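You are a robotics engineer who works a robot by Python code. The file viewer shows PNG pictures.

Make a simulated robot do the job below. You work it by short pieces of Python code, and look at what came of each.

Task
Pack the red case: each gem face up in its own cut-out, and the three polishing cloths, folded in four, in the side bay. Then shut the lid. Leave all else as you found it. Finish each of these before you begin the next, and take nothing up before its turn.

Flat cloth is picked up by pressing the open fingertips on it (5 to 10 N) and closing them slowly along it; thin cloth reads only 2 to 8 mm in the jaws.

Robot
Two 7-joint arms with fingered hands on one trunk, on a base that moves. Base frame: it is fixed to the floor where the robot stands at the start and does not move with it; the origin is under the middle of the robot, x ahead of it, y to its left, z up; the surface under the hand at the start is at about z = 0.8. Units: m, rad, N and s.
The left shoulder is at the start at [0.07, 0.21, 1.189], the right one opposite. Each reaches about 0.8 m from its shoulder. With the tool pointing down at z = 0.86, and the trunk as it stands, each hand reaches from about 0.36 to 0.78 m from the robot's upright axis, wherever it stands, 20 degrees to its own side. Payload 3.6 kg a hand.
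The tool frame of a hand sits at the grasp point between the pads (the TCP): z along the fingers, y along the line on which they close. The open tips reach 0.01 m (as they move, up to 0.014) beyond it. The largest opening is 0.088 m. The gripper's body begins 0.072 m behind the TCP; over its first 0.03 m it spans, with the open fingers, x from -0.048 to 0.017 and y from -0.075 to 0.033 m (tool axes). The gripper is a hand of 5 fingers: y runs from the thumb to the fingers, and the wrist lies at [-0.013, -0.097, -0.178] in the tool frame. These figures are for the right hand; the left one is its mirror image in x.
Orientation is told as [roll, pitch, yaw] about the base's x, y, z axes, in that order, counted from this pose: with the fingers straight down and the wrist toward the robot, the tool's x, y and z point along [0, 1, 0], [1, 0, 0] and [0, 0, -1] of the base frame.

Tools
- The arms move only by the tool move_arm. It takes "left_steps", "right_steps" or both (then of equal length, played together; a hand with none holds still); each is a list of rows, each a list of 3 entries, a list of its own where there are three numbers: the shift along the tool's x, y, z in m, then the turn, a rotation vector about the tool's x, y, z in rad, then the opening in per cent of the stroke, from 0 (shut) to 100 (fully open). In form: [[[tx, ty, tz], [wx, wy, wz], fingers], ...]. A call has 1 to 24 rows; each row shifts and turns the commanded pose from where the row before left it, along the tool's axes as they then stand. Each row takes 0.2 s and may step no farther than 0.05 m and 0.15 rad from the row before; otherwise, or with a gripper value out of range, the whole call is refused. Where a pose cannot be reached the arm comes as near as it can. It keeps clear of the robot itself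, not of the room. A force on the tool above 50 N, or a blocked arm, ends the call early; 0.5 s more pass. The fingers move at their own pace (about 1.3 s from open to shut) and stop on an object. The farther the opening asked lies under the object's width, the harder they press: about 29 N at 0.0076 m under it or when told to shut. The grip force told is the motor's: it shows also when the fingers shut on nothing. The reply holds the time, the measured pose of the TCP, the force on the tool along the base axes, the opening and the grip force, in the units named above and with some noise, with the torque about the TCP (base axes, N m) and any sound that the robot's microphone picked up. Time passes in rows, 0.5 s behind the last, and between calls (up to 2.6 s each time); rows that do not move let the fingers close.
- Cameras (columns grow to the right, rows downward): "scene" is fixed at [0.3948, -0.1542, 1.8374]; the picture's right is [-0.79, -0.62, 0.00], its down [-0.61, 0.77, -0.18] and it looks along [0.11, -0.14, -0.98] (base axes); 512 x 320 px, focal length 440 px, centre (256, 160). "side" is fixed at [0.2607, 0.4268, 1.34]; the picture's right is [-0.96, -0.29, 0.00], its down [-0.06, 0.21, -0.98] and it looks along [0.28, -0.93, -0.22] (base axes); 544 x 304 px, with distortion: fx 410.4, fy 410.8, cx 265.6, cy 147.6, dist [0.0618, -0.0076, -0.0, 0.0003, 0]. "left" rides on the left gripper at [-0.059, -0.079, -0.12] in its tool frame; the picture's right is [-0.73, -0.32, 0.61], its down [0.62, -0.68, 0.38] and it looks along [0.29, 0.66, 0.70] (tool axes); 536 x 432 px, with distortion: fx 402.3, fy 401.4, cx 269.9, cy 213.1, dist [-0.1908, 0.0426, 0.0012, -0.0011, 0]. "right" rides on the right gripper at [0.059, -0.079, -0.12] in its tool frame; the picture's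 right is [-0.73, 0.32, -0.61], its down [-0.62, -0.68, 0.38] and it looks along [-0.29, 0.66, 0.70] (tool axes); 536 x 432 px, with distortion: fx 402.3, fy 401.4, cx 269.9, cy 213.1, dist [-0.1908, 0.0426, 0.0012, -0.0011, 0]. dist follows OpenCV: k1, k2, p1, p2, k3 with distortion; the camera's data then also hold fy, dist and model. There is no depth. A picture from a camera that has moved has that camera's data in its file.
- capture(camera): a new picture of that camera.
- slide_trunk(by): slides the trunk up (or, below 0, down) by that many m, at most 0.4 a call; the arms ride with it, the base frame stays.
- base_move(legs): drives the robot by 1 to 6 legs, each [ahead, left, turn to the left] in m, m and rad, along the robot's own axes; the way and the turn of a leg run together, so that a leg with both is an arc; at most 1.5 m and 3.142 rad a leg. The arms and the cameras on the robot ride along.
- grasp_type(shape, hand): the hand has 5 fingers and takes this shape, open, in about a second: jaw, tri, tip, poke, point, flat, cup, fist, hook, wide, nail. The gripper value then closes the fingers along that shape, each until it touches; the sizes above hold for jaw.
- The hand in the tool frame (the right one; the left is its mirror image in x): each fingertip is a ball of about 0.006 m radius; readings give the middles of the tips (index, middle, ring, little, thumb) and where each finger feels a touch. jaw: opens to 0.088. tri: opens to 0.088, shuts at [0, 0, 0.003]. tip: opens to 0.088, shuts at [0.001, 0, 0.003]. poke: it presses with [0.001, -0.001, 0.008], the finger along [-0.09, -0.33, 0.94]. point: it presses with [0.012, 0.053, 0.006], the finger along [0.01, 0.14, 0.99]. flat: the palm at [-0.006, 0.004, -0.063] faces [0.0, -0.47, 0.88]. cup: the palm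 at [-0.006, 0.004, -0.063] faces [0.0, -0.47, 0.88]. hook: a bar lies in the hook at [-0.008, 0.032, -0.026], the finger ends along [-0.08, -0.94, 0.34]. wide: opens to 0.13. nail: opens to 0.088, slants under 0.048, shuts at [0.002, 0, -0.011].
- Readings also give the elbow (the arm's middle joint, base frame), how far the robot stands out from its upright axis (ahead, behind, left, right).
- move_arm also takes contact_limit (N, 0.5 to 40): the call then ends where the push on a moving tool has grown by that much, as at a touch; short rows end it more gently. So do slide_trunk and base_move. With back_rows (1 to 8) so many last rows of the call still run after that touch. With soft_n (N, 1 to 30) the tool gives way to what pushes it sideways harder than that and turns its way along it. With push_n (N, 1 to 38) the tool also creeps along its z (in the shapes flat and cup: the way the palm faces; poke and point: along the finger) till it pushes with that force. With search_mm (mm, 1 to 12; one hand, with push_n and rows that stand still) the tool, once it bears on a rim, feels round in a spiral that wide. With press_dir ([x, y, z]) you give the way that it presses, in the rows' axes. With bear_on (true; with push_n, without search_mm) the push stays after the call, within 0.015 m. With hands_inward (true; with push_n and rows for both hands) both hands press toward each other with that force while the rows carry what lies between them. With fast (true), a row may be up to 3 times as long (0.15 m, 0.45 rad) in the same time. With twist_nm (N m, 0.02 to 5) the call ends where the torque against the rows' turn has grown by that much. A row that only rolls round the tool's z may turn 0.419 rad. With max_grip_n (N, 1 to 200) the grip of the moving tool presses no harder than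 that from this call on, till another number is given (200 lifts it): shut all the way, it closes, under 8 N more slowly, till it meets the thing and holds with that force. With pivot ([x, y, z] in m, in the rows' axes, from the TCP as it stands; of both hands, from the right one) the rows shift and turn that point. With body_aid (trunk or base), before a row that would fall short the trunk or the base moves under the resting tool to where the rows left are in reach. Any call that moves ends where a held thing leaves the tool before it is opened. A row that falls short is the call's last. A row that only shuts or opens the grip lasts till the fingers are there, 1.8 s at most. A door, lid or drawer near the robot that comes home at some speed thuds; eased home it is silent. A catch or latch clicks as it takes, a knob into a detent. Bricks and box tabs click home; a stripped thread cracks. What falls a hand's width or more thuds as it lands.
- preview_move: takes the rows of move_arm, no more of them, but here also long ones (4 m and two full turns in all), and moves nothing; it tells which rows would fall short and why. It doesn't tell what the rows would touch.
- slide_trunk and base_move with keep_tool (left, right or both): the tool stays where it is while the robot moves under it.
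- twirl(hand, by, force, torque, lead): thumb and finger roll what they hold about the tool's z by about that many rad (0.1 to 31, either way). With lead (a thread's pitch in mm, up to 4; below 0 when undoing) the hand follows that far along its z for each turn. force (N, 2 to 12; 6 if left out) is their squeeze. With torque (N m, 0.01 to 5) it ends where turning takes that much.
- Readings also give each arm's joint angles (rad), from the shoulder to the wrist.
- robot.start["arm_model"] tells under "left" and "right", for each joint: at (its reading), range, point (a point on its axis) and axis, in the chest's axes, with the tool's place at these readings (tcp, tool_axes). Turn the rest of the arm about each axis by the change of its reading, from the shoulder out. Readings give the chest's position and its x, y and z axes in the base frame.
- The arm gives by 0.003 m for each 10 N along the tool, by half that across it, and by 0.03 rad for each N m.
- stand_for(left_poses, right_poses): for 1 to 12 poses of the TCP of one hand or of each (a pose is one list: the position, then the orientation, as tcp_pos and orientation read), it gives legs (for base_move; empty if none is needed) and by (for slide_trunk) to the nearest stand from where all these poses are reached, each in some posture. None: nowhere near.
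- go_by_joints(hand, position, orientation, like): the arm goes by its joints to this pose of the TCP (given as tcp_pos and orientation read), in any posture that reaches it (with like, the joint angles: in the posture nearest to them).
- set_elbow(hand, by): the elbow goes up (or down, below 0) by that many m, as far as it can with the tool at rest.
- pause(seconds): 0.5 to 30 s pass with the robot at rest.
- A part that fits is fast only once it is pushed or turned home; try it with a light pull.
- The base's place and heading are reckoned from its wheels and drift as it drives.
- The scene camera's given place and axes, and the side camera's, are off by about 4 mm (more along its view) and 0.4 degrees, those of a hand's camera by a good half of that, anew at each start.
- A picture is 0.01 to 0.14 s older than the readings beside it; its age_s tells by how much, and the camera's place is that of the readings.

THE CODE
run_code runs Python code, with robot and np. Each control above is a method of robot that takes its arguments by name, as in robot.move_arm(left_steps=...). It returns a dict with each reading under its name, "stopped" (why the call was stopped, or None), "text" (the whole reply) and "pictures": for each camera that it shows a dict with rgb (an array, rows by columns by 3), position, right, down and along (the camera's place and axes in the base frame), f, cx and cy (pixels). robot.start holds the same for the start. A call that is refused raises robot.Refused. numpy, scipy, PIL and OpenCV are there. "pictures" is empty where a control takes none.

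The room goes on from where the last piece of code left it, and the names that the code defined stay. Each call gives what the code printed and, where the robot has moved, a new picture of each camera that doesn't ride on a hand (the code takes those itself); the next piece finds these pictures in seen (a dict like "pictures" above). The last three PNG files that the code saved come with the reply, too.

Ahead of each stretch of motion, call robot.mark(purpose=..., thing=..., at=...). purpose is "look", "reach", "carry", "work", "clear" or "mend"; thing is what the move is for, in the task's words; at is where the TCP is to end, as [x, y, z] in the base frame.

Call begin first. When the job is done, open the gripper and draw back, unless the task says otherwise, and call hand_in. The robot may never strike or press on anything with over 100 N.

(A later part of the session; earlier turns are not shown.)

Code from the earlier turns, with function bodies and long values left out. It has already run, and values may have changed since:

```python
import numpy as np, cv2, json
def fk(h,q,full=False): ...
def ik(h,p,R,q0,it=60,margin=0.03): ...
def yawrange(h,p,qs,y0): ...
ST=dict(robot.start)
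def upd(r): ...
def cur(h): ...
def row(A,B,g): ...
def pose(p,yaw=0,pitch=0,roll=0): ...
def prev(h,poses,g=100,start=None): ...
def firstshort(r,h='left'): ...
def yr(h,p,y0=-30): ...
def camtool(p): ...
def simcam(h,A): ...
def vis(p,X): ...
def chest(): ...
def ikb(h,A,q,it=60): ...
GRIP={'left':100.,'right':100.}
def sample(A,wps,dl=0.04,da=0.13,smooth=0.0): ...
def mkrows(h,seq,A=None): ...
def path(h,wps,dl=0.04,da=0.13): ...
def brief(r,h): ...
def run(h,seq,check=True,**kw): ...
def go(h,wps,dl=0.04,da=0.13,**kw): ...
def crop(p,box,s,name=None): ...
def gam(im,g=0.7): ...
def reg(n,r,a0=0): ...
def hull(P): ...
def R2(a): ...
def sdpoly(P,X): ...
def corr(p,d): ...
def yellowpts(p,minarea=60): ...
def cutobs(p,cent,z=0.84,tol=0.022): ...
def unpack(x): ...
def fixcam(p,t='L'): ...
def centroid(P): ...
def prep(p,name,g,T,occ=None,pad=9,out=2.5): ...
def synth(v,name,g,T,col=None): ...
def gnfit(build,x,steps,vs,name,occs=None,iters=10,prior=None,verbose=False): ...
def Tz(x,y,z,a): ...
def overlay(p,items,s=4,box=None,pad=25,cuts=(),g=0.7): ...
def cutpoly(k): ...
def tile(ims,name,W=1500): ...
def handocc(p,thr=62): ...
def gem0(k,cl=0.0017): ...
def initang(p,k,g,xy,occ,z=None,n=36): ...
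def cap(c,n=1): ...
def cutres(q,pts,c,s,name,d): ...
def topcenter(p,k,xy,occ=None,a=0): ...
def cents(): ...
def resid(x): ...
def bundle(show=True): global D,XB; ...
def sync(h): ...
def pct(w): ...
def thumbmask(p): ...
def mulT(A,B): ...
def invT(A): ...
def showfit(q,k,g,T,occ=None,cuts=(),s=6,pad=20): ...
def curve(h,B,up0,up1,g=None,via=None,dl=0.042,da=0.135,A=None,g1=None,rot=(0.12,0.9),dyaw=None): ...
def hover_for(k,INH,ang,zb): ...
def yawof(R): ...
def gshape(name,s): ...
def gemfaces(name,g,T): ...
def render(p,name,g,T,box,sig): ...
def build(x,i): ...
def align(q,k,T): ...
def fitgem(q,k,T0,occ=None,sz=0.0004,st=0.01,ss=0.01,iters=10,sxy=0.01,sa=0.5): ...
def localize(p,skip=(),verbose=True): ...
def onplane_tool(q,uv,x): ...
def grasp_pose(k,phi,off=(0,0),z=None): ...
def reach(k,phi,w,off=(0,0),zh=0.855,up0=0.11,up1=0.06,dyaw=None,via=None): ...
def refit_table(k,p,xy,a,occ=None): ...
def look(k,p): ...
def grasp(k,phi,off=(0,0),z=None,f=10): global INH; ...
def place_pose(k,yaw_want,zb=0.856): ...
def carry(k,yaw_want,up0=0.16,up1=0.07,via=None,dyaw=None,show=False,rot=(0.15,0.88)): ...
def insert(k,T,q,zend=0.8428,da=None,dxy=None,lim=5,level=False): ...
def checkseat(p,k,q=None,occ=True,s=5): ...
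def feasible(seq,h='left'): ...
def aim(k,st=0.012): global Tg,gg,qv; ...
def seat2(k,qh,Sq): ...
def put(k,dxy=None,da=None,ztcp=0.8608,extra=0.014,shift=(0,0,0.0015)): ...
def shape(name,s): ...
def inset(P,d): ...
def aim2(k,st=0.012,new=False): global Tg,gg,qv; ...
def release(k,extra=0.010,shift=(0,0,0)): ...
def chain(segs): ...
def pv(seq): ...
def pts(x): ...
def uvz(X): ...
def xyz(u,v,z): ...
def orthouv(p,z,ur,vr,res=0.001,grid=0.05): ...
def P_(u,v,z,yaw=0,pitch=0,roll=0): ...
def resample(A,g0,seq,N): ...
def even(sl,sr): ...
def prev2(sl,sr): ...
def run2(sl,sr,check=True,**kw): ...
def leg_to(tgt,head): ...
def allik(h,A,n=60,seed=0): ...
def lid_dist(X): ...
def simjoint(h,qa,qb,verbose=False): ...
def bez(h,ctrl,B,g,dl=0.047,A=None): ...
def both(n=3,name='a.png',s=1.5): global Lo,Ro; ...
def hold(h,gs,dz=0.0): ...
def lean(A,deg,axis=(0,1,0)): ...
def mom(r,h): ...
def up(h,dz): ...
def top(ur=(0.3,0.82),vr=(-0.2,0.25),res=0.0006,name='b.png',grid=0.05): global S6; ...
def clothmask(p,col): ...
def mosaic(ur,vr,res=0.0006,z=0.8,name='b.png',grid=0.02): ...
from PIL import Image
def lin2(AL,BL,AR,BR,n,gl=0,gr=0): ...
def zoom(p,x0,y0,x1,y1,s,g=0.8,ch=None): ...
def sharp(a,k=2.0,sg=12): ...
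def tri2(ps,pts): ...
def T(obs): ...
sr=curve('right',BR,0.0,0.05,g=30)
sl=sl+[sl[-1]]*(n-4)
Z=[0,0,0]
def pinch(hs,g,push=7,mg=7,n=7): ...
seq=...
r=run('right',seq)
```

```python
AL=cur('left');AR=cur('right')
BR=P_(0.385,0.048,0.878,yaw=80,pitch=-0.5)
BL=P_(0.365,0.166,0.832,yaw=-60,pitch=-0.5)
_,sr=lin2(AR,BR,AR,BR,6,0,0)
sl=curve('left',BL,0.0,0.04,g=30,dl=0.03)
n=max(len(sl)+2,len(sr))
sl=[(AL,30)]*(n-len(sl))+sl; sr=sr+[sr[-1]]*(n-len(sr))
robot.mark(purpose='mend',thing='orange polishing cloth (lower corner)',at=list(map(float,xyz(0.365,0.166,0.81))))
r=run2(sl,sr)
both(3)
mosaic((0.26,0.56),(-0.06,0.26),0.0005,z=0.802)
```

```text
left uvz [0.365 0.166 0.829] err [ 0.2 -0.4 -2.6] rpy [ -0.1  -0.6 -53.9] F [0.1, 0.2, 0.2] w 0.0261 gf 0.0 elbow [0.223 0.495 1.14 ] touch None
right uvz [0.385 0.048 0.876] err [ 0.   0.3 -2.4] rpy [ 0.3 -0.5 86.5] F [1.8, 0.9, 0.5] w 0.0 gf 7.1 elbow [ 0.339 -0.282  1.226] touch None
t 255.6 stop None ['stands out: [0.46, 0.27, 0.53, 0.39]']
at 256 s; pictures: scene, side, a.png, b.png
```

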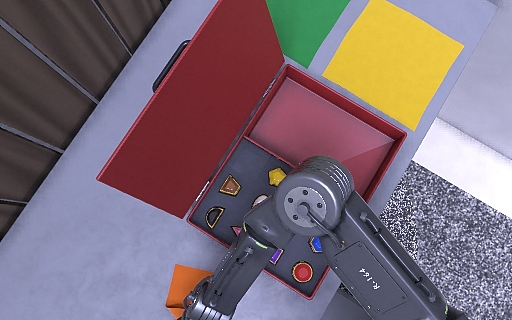

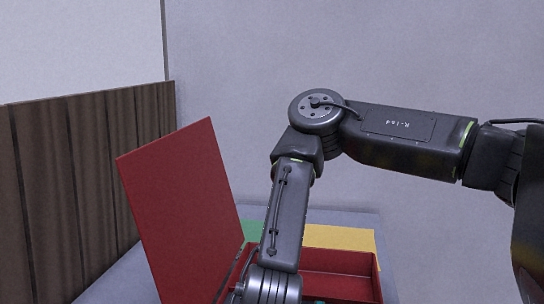

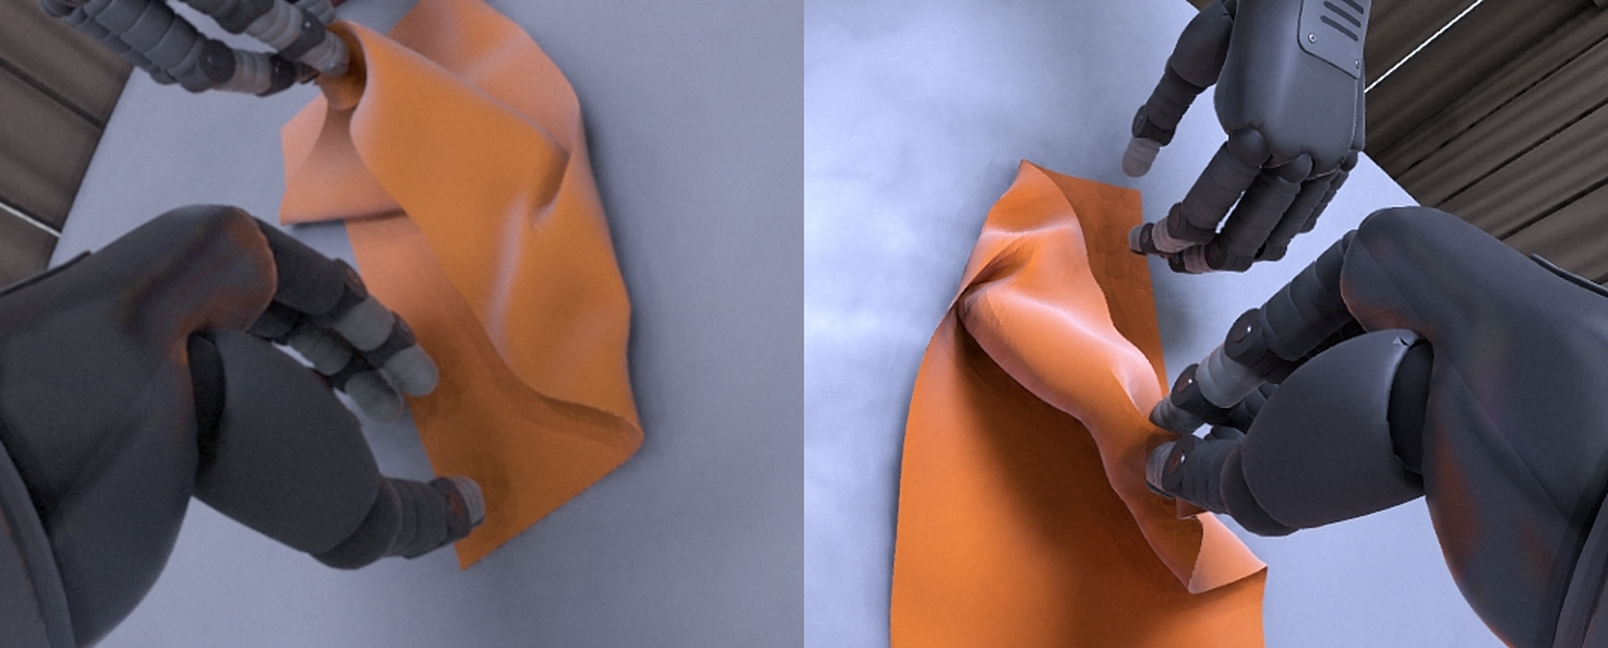

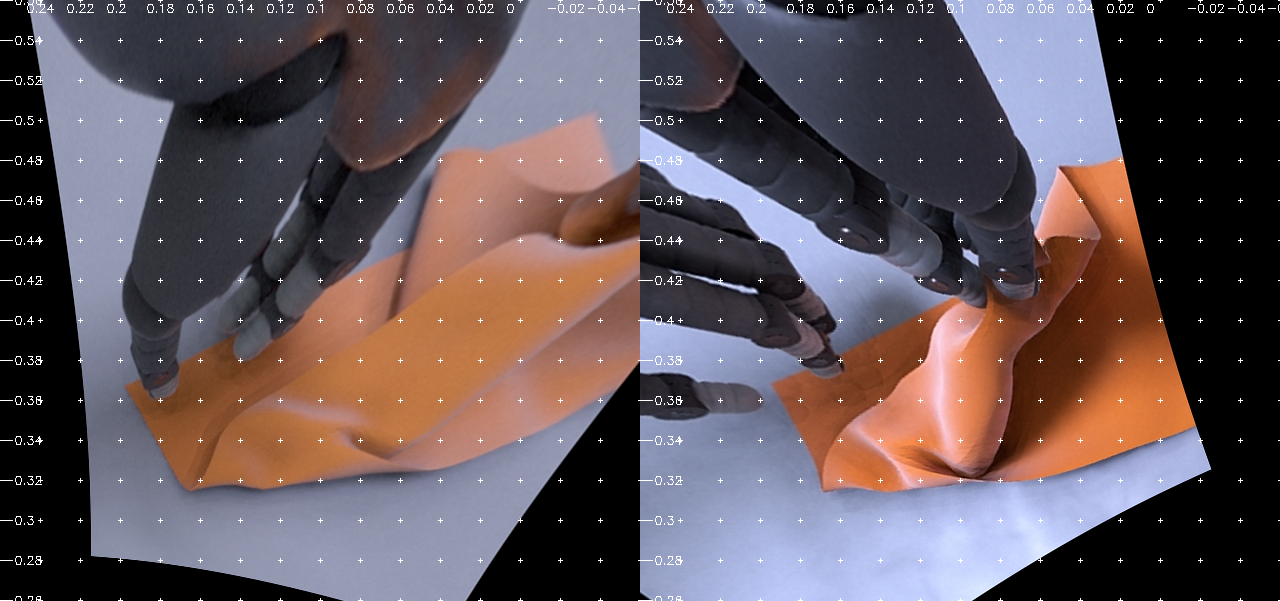

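```python
r=run('left',[(P_(0.362,0.1645,0.822,yaw=-62,pitch=-0.5),30),(P_(0.362,0.1645,0.8140,yaw=-62,pitch=-0.5),30)])
r=pinch(['left'],30)
seq=[(P_(u,v,z,yaw=y,pitch=-0.5),0) for u,v,z,y in [(0.362,0.1645,0.819,-62),(0.362,0.165,0.828,-62),(0.363,0.166,0.838,-61),(0.365,0.168,0.850,-60)]]
r=run('left',seq)
both(3)
```

```text
left t 256.5 pos [0.341 0.203 0.811] rpy [ -0.2  -0.6 -55.9] err mm [-0.2 -0.3 -2.5] deg [-0.2  0.1 -0.3] F [-0.1, -0.2, 0.0] w 0.0261 gf 0.1 stop None
    ["left joints allow a turn about the tool's z of: [0.175, -1.047]"]
left pressed None [0.362 0.164 0.811] [-0.4, 0.7, 8.1] [[-0.0046, 0.0197, 0.0027], [0.0088, 0.019, 0.0029], [0.0238, 0.0193, 0.0001], [0.0367, 0.0221, -0.0102], [0.0003, -0.0202, 0.0029]]
left shut None [0.363 0.164 0.811] [0.6, 0.2, 6.1] 0.0 6.0 gaps [0.008 0.012] [[-0.0048, 0.0003, 0.0027], [0.0092, 0.0031, 0.0031], [0.0226, -0.0023, 0.0002], [0.0359, -0.0002, -0.01], [0.0012, -0.0053, 0.0032]]
left t 260.7 pos [0.343 0.208 0.848] rpy [  0.1  -0.6 -53.6] err mm [-0.8  0.3 -2. ] deg [ 0.  -0.1  0. ] F [0.3, 0.4, -0.6] w 0.0 gf 6.5 stop None
    ["left joints allow a turn about the tool's z of: [0.175, -1.047]"]
at 263 s; pictures: scene, side, a.png
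```

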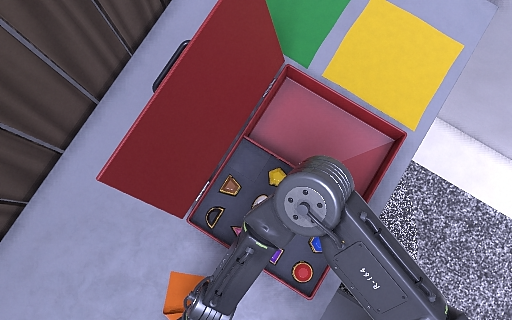

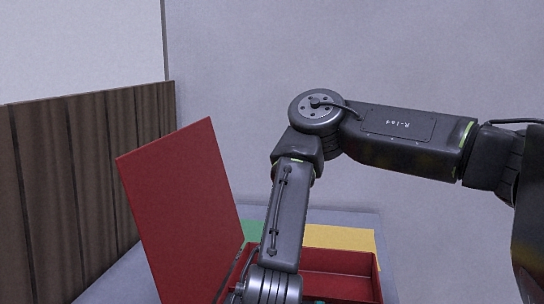

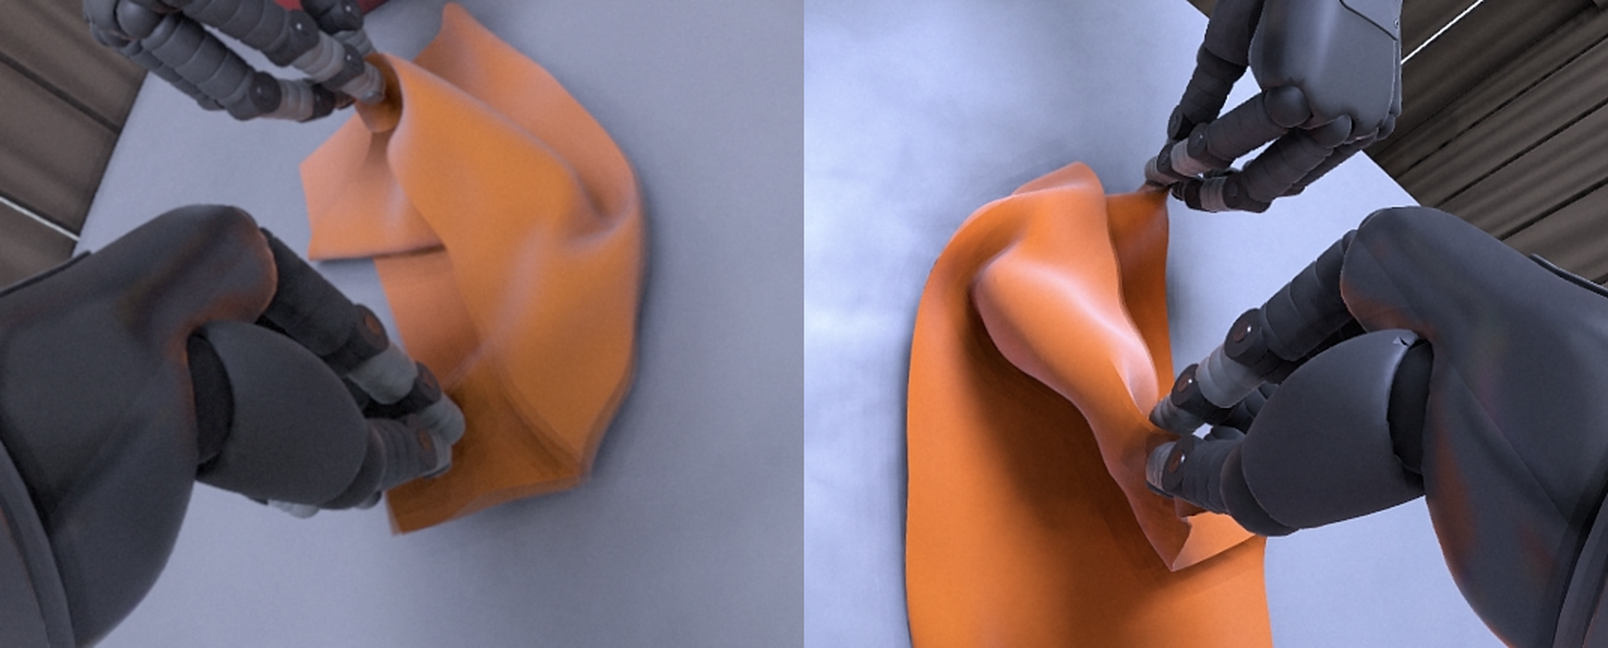

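```python
Lz=cap('left',6); Rz=cap('right',6)
a=sharp(zoom(Rz,130,40,370,240,5,0.7),1.2,20); Image.fromarray(a).save('a.png')
c=sharp(zoom(Lz,180,140,480,400,4,0.6),1.2,20); Image.fromarray(c).save('c.png')
print(ST['left_fingertips'])
```

```text
[[-0.0053, 0.0006, 0.003], [0.009, 0.0027, 0.005], [0.0226, -0.0023, 0.0002], [0.0359, -0.0002, -0.01], [0.0004, -0.0027, 0.0018]]
at 271 s; pictures: a.png, c.png
```

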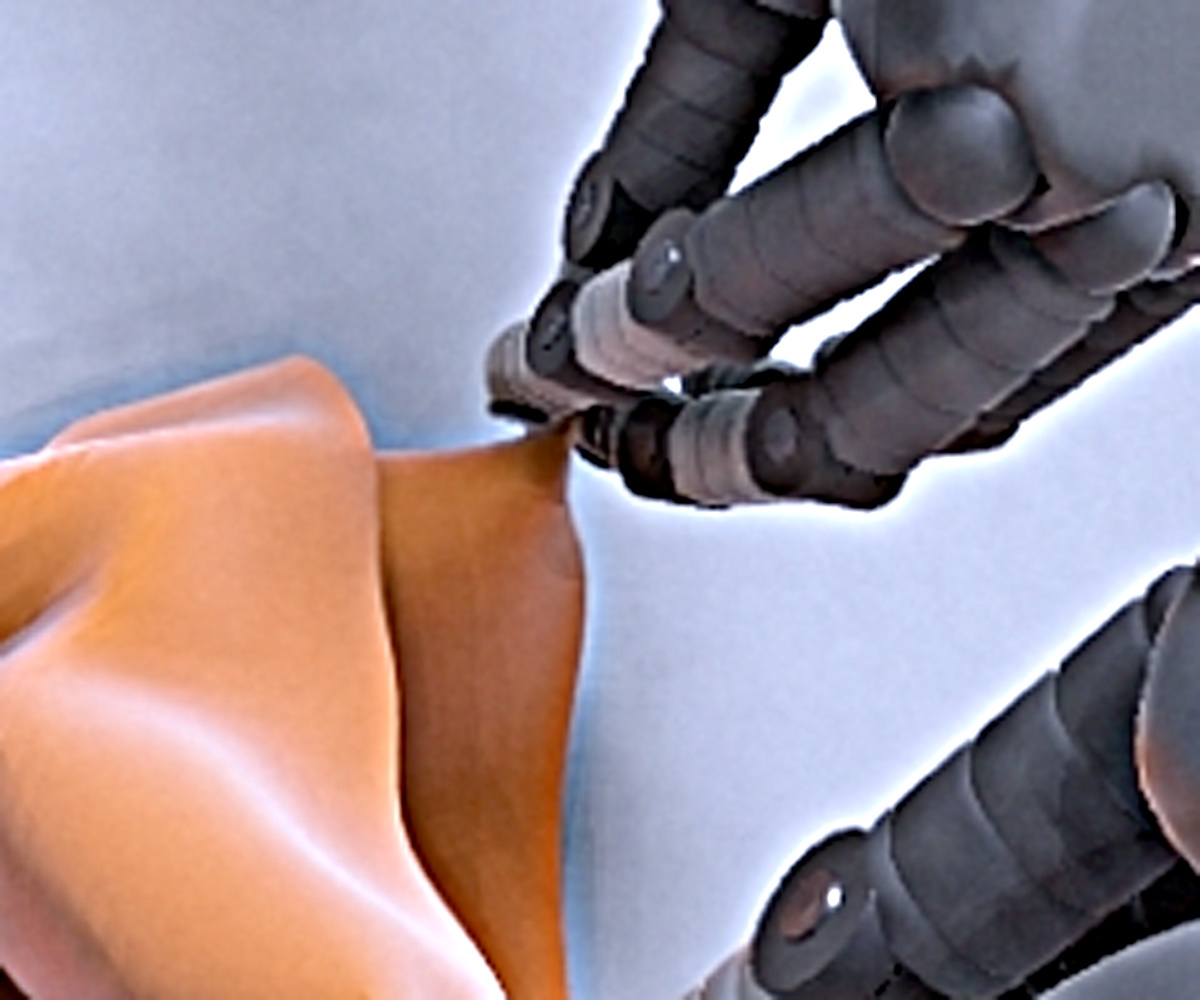

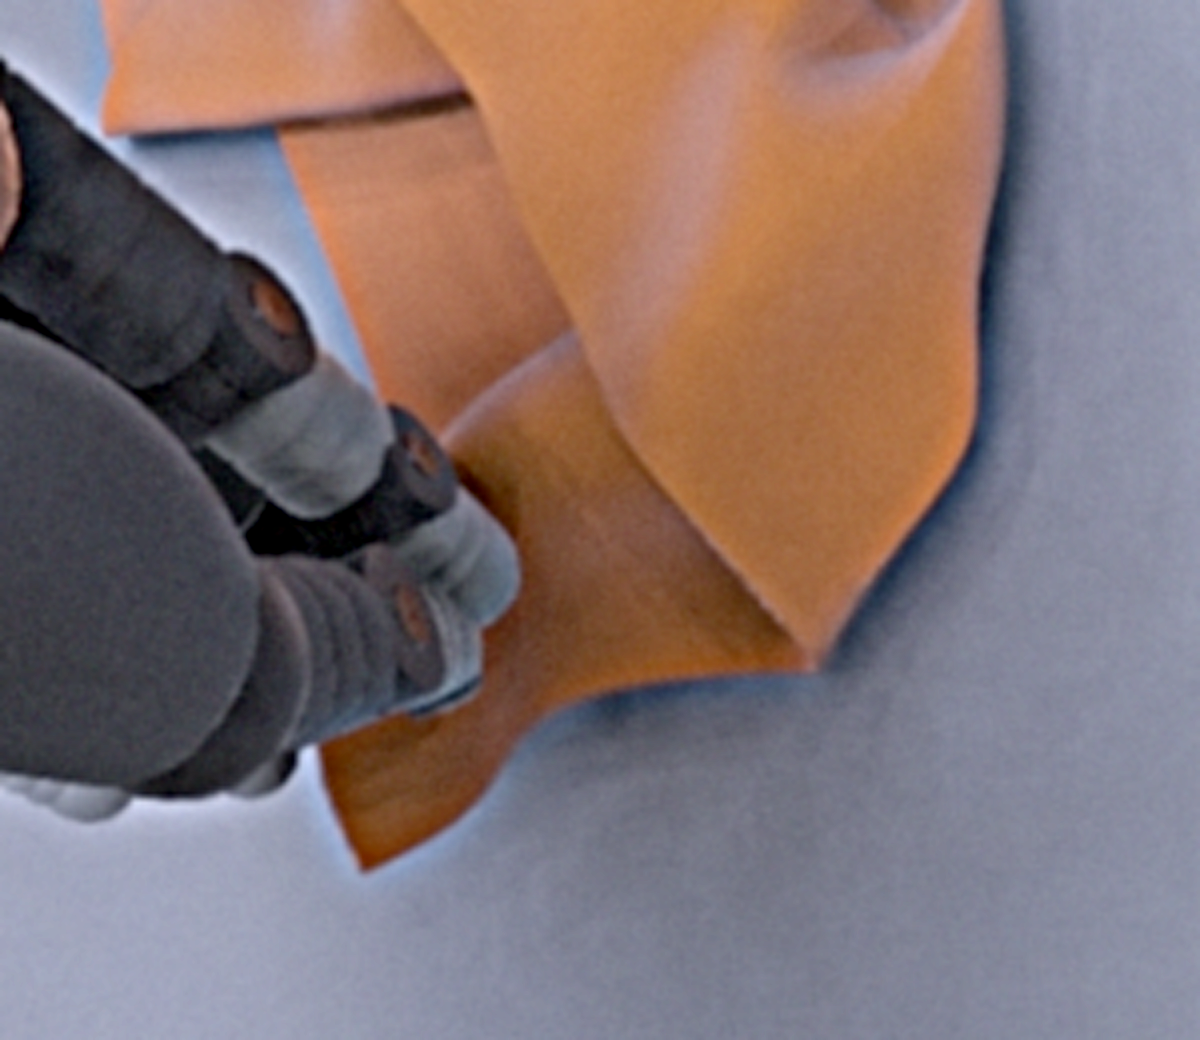

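```python
print(uvz(np.array([0.2607,0.4268,1.34])))
for h,A in [('left',P_(0.55,0.17,1.06,yaw=-5)),('left',P_(0.55,0.17,1.06,yaw=-5,pitch=-25)),('left',P_(0.55,0.17,1.06,yaw=-5,pitch=25)),('right',P_(0.55,-0.055,1.06,yaw=5))]:
    o=allik(h,A,n=60)
    print(h,uvz(A[0]),A[1][:,2]); print(o[:: max(1,len(o)//6)])
```

```text
[0.307 0.395 1.34 ]
left [0.55 0.17 1.06] [ 0.  0. -1.]
[[ 1.564  0.755 -1.411  1.844 -2.08   1.372 -2.121  0.297  0.433  1.193  0.042]
 [ 1.606  0.759 -1.464  1.844 -2.06   1.344 -2.106  0.296  0.434  1.201  0.07 ]
 [ 1.758  0.761 -1.658  1.844  1.149 -1.24   1.088  0.292  0.434  1.232  0.174]
 [-0.939  2.521  0.895  1.844  1.359 -0.873  1.225  0.276  0.404  1.33   0.045]
 [-0.918  2.536  0.864  1.844  1.372 -0.849  1.231  0.275  0.401  1.336  0.03 ]
 [-0.917  2.536  0.863  1.844  1.373 -0.849  1.232  0.275  0.401  1.336  0.03 ]
 [ 2.39   0.447 -2.535  1.844 -1.643  0.627 -1.865  0.265  0.362  1.381  0.031]]
left [0.55 0.17 1.06] [ 0.422  0.01  -0.906]
[[ 0.997  0.765 -0.928  2.137  0.394 -1.384  1.     0.263  0.439  1.076  0.03 ]
 [ 1.003  0.767 -0.935  2.137 -2.746  1.383 -2.137  0.263  0.44   1.077  0.031]
 [ 1.012  0.772 -0.947  2.138 -2.744  1.38  -2.129  0.263  0.441  1.079  0.034]
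 [ 1.317  0.871 -1.311  2.137 -2.677  1.279 -1.904  0.268  0.46   1.142  0.135]
 [ 1.421  0.884 -1.431  2.137 -2.662  1.246 -1.838  0.269  0.463  1.161  0.167]
 [-1.122  2.345  1.01   2.137  0.522 -1.04   1.711  0.269  0.446  1.277  0.03 ]
 [-0.934  2.457  0.775  2.137  0.509 -0.947  1.905  0.267  0.422  1.322  0.109]
 [-0.848  2.536  0.661  2.137  0.491 -0.895  2.024  0.266  0.404  1.346  0.03 ]]
left [0.55 0.17 1.06] [-0.422 -0.01  -0.906]
[[ 1.867  0.545 -1.807  1.403  1.689 -1.384  0.754  0.32   0.379  1.264  0.03 ]
 [ 1.869  0.545 -1.809  1.403 -1.451  1.383 -2.387  0.32   0.379  1.265  0.031]
 [ 1.899  0.538 -1.857  1.403  1.723 -1.355  0.75   0.319  0.377  1.272  0.059]
 [ 1.931  0.529 -1.91   1.403  1.759 -1.324  0.745  0.318  0.375  1.279  0.089]
 [ 2.02   0.495 -2.059  1.403 -1.274  1.238 -2.419  0.314  0.367  1.3    0.176]
 [ 2.152  0.413 -2.296  1.403  2.064 -1.098  0.659  0.306  0.347  1.333  0.27 ]
 [ 2.244  0.321 -2.483  1.403  2.257 -0.989  0.575  0.3    0.324  1.357  0.082]
 [ 2.249  0.314 -2.496  1.403 -0.871  0.982 -2.574  0.299  0.322  1.358  0.07 ]]
right [ 0.55  -0.055  1.06 ] [ 0.  0. -1.]
[[ 1.64   0.624 -1.509  1.799 -2.07   1.36  -2.014  0.316 -0.333  1.211  0.054]
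 [ 1.641  0.624 -1.511  1.798 -2.069  1.358 -2.014  0.316 -0.333  1.211  0.055]
 [ 1.663  0.625 -1.54   1.798  1.084 -1.342  1.137  0.316 -0.333  1.216  0.072]
 [ 1.752  0.623 -1.651  1.798  1.132 -1.275  1.172  0.313 -0.332  1.236  0.139]
 [ 1.857  0.61  -1.785  1.798  1.187 -1.191  1.21   0.31  -0.329  1.26   0.222]
 [ 2.098  0.531 -2.101  1.798 -1.82   0.974 -1.851  0.298 -0.31   1.318  0.44 ]
 [ 2.315  0.37  -2.411  1.798  1.48  -0.713  1.351  0.282 -0.269  1.373  0.154]
 [ 2.388  0.283 -2.528  1.798 -1.581  0.597 -1.782  0.274 -0.246  1.393  0.037]]
at 271 s; pictures: none, as the robot has not moved
```

```python
robot.mark(purpose='mend',thing='orange polishing cloth',at=list(map(float,xyz(0.50,-0.06,1.065))))
r=robot.base_move(legs=[[-0.10,0,0]],keep_tool='both'); upd(r); sync('left'); sync('right')
print(r['stopped'],r['robot x, y, heading'],uvz(r['left_tcp_pos']),uvz(r['right_tcp_pos']),r['left_joint angles'],r['right_joint angles'],uvz(r['left_elbow']))
def blend(h,keys,n,g=0):
    # keys: rows of (t,u,v,z,yaw,pitch); smooth interpolation
    from scipy.interpolate import PchipInterpolator as PC
    K=np.array(keys,float); f=PC(K[:,0],K[:,1:])
    return [(P_(*f(t)[:3],yaw=f(t)[3],pitch=f(t)[4]),g) for t in np.linspace(K[0,0],K[-1,0],n+1)[1:]]
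l0=uvz(r['left_tcp_pos']); r0=uvz(r['right_tcp_pos'])
sl=blend('left',[(0,*l0,-60,-0.5),(0.3,0.39,0.175,0.915,-45,-0.5),(0.65,0.445,0.172,0.995,-24,-3),(1,0.495,0.170,1.065,-8,-8)],16)
sr=blend('right',[(0,*r0,80,-0.5),(0.3,0.40,0.015,0.925,58,-0.5),(0.65,0.447,-0.028,0.997,31,-3),(1,0.495,-0.052,1.065,8,-8)],16)
print(prev2(sl,sr))
```

```text
None [-0.1236, 0.0177, 0.108] [0.362 0.168 0.848] [0.382 0.048 0.875] [1.517, 0.878, -2.054, 1.843, 1.401, -0.422, -0.04] [1.58, 0.407, -2.04, 1.552, 1.939, -0.492, -0.517] [0.165 0.461 1.166]
['every row is in reach']
at 275 s; pictures: scene, side
```

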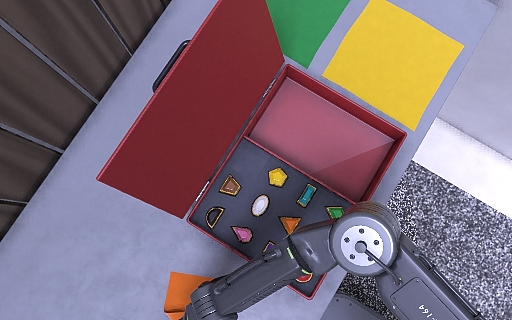

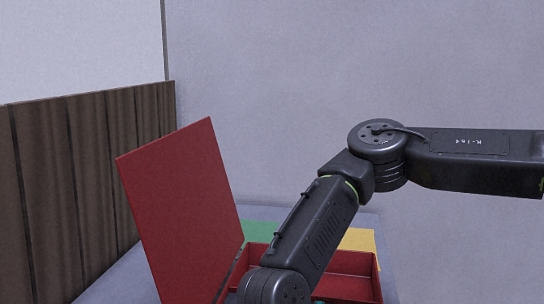

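```python
r=run2(sl[:8],sr[:8])
both(1)
```

```text
left uvz [0.42  0.173 0.961] err [-0.1 -0.1 -0.2] rpy [  0.2  -1.5 -26.6] F [-0.3, -0.6, -0.6] w 0.0 gf 7.2 elbow [0.166 0.463 1.205] touch None
right uvz [ 0.425 -0.011  0.966] err [ 0.2 -0.5  0.4] rpy [ 0.  -1.6 48.8] F [0.6, -0.1, -0.2] w 0.0 gf 6.9 elbow [ 0.215 -0.318  1.256] touch None
t 278.0 stop None ['stands out: [0.59, 0.27, 0.5, 0.42]']
at 279 s; pictures: scene, side, a.png
```

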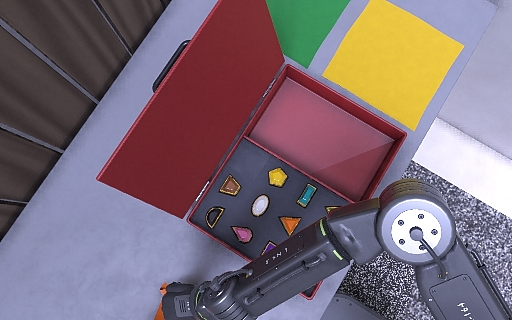

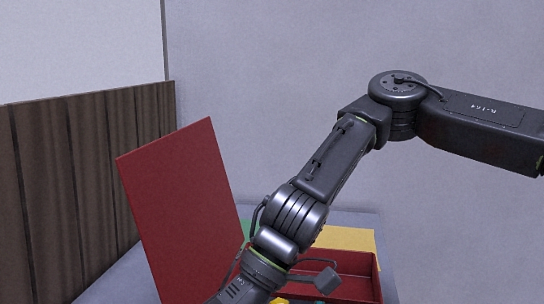

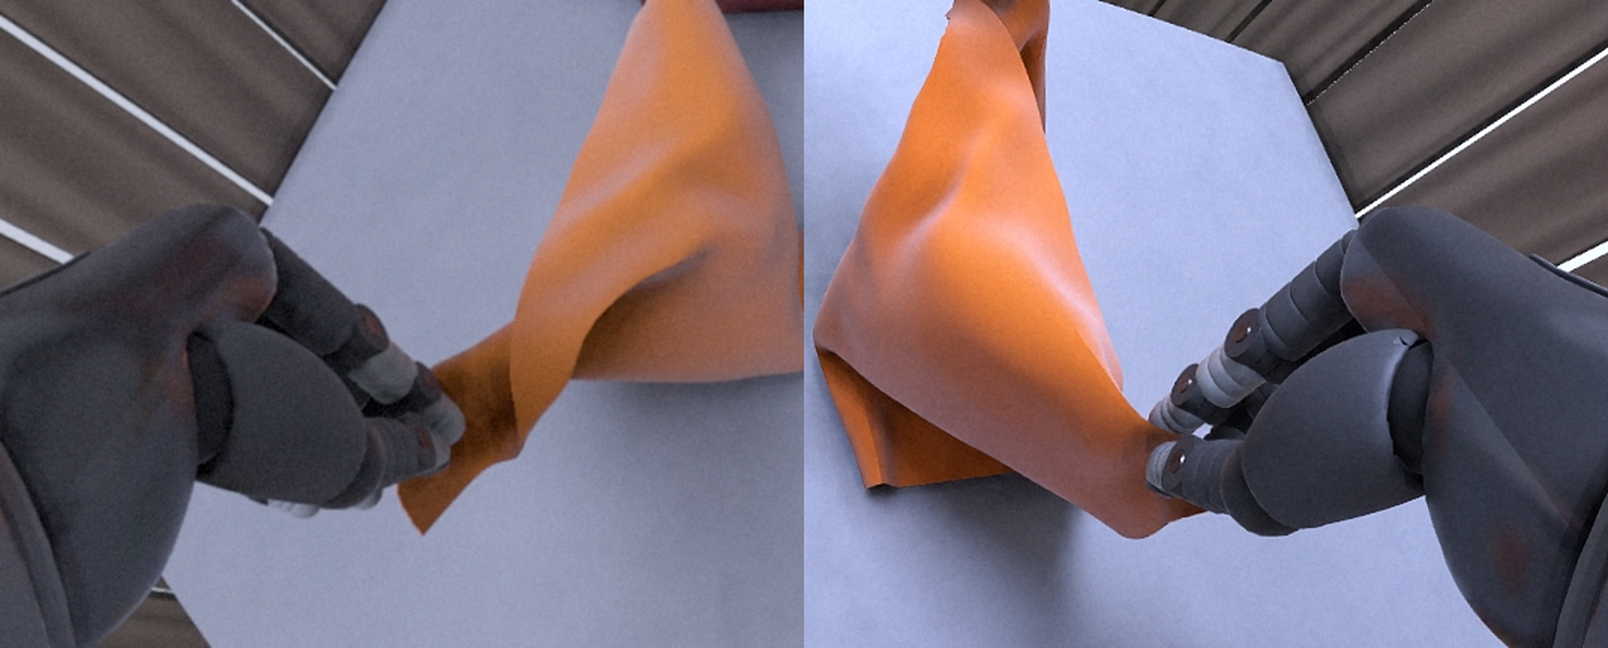

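```python
r=run2(sl[8:],sr[8:])
both(2)
top((0.25,0.7),(-0.25,0.3),0.0008)
```

```text
left uvz [0.495 0.169 1.065] err [ 0.2 -0.9  0.1] rpy [ 0.  -8.1 -1.7] F [-0.2, -3.0, -1.0] w 0.0 gf 6.6 elbow [0.192 0.426 1.247] touch None
right uvz [ 0.495 -0.053  1.066] err [ 0.2 -0.6  0.6] rpy [ 0.2 -8.3 14.4] F [0.1, 1.6, -0.8] w 0.0 gf 6.7 elbow [ 0.206 -0.312  1.296] touch None
t 284.5 stop None ['stands out: [0.65, 0.27, 0.46, 0.42]']
at 286 s; pictures: scene, side, a.png, b.png
```

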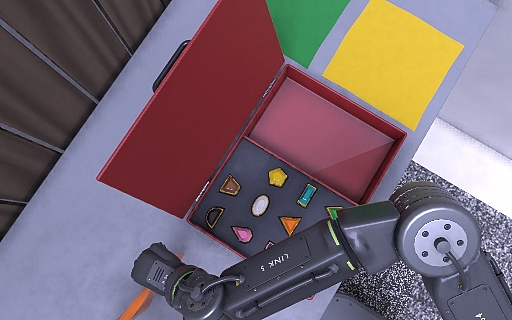

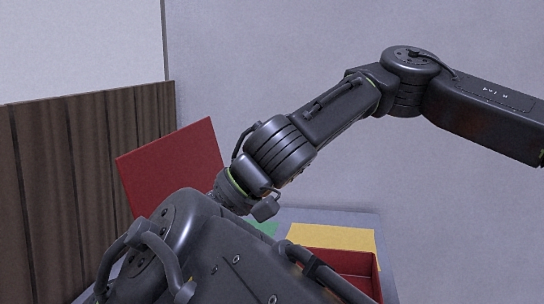

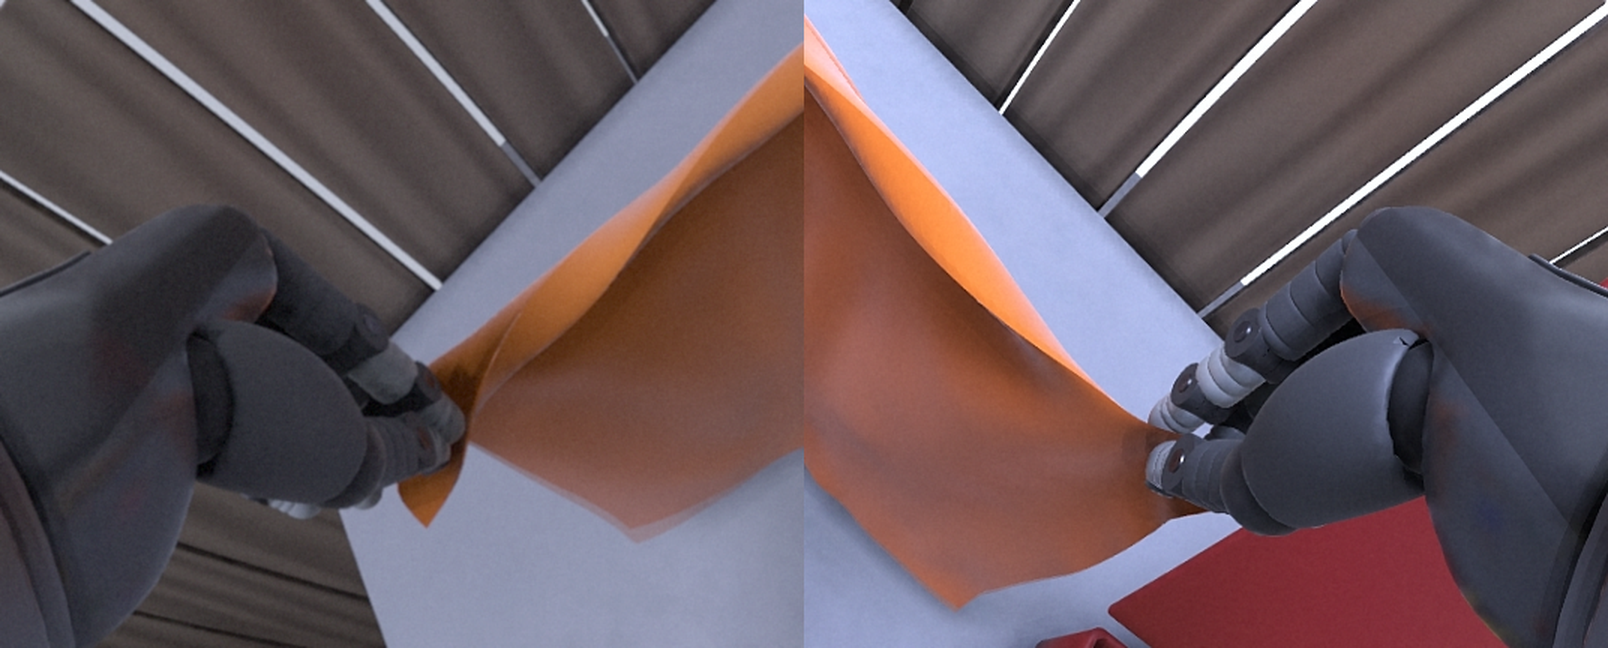

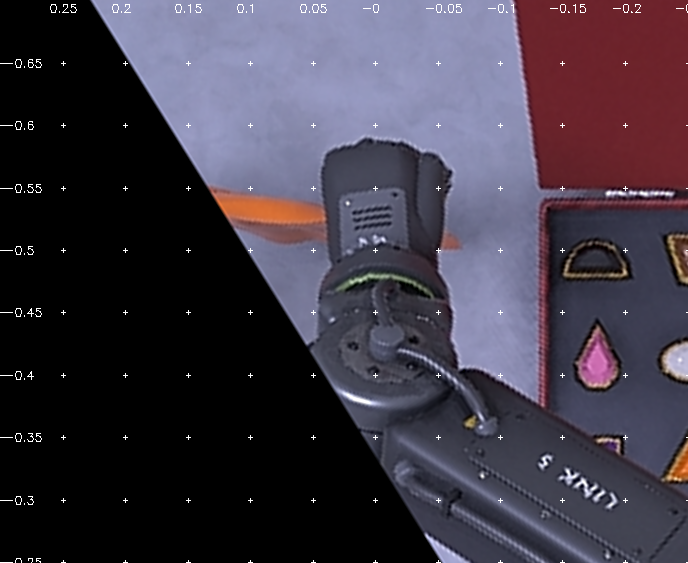

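```python
keys=[(0,0.495,1.065,-8),(0.12,0.478,1.045,-7),(0.25,0.452,1.025,-6),(0.6,0.378,0.962,-3),(1,0.300,0.893,-0.5)]
sl=blend('left',[(t,u,0.168,z,-8,p) for t,u,z,p in keys],14)
sr=blend('right',[(t,u,-0.050,z,8,p) for t,u,z,p in keys],14)
robot.mark(purpose='work',thing='orange polishing cloth (first fold)',at=list(map(float,sr[-1][0][0])))
r=run2(sl,sr)
both(2)
mosaic((0.26,0.56),(-0.12,0.24),0.0005,z=0.801)
```

```text
left uvz [0.3   0.169 0.893] err [0.2 0.8 0. ] rpy [ 0.  -0.6 -1.7] F [0.1, -1.5, -0.3] w 0.0 gf 6.5 elbow [0.161 0.467 1.167] touch None
right uvz [ 0.3   -0.05   0.893] err [ 0.1 -0.1  0.3] rpy [ 0.1 -0.4 14.2] F [0.4, -0.1, -0.2] w 0.0 gf 6.9 elbow [ 0.215 -0.331  1.213] touch None
t 290.1 stop None ['stands out: [0.46, 0.27, 0.51, 0.44]']
at 290 s; pictures: scene, side, a.png, b.png
```

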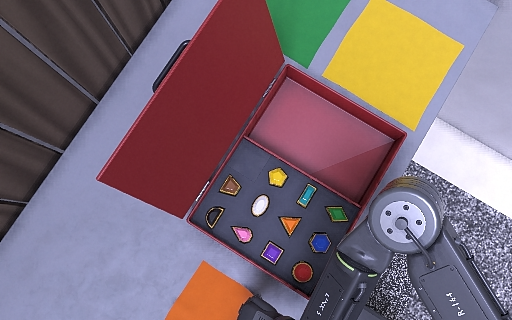

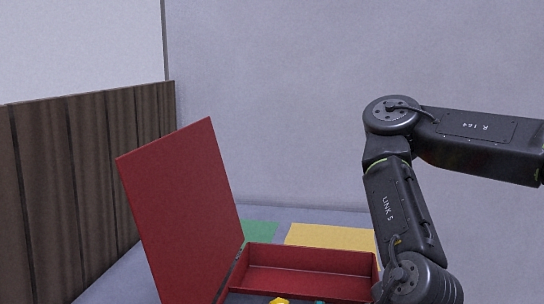

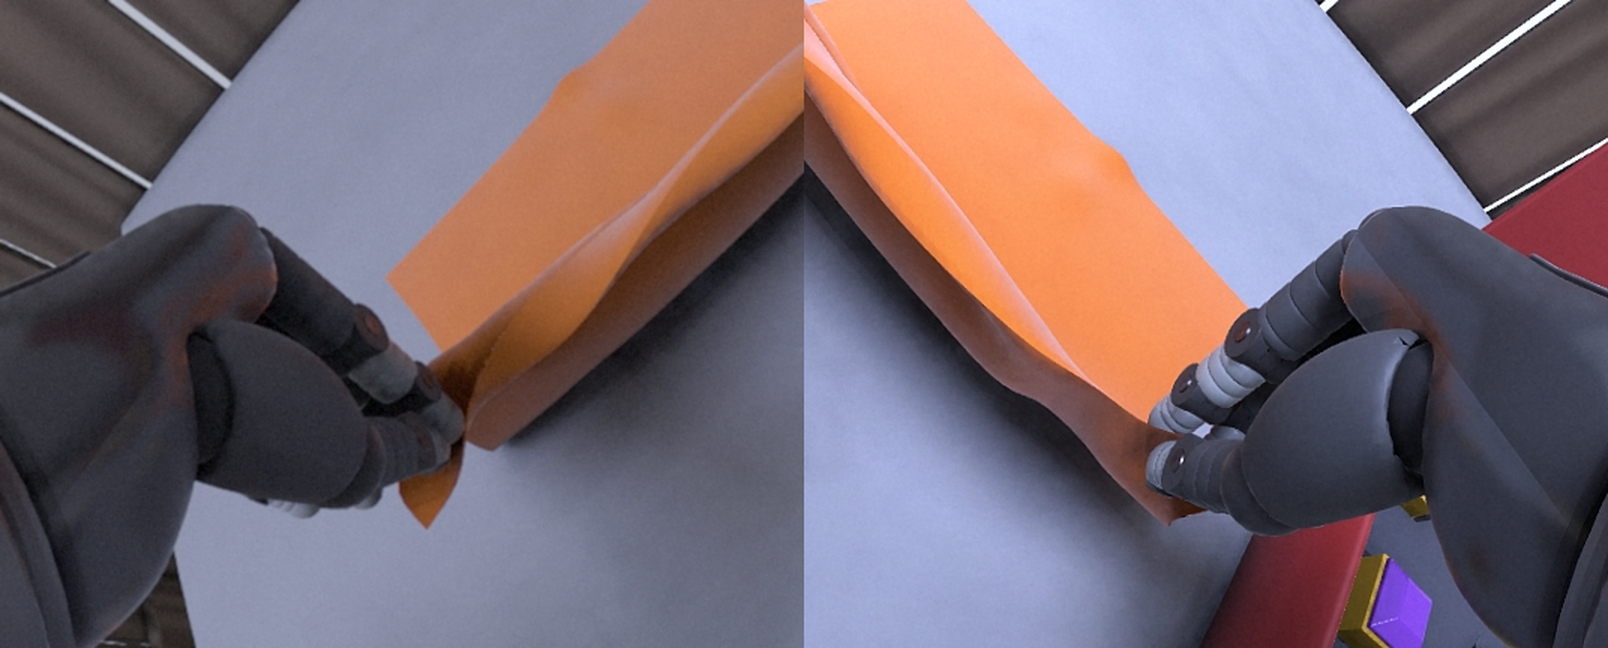

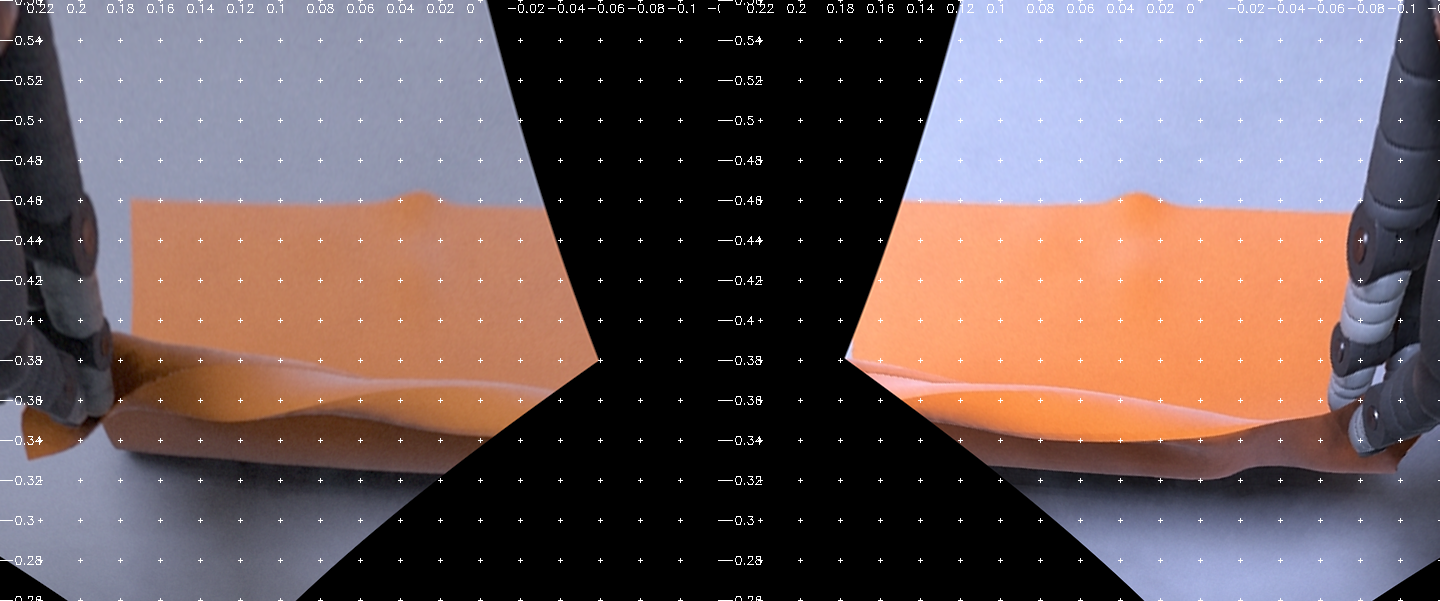

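```python
top((0.25,0.6),(-0.2,0.2),0.0006,name='c.png')
prof=[(0.315,0.895),(0.333,0.895),(0.352,0.891),(0.370,0.883),(0.386,0.872),(0.399,0.859),(0.409,0.845),(0.415,0.833)]
sl=[(P_(u,0.166,z,yaw=-8,pitch=-0.5),0) for u,z in prof]
sr=[(P_(u+0.002,-0.052,z+0.002,yaw=8,pitch=-0.5),0) for u,z in prof]
robot.mark(purpose='work',thing='orange polishing cloth (first fold)',at=list(map(float,sr[-1][0][0])))
r=run2(sl,sr)
both(2)
mosaic((0.28,0.54),(-0.12,0.24),0.0005,z=0.803)
```

```text
left uvz [0.415 0.166 0.833] err [-0.   0.1 -0.2] rpy [ 0.  -0.6 -1.7] F [0.3, -1.3, -0.4] w 0.0 gf 7.2 elbow [0.197 0.422 1.145] touch None
right uvz [ 0.417 -0.052  0.835] err [-0.4 -0.5  0. ] rpy [ 0.  -0.3 14.2] F [0.4, -0.5, -0.3] w 0.0 gf 7.0 elbow [ 0.23  -0.303  1.175] touch None
t 292.3 stop None ['stands out: [0.57, 0.27, 0.46, 0.41]']
at 292 s; pictures: scene, side, c.png, a.png, b.png
```

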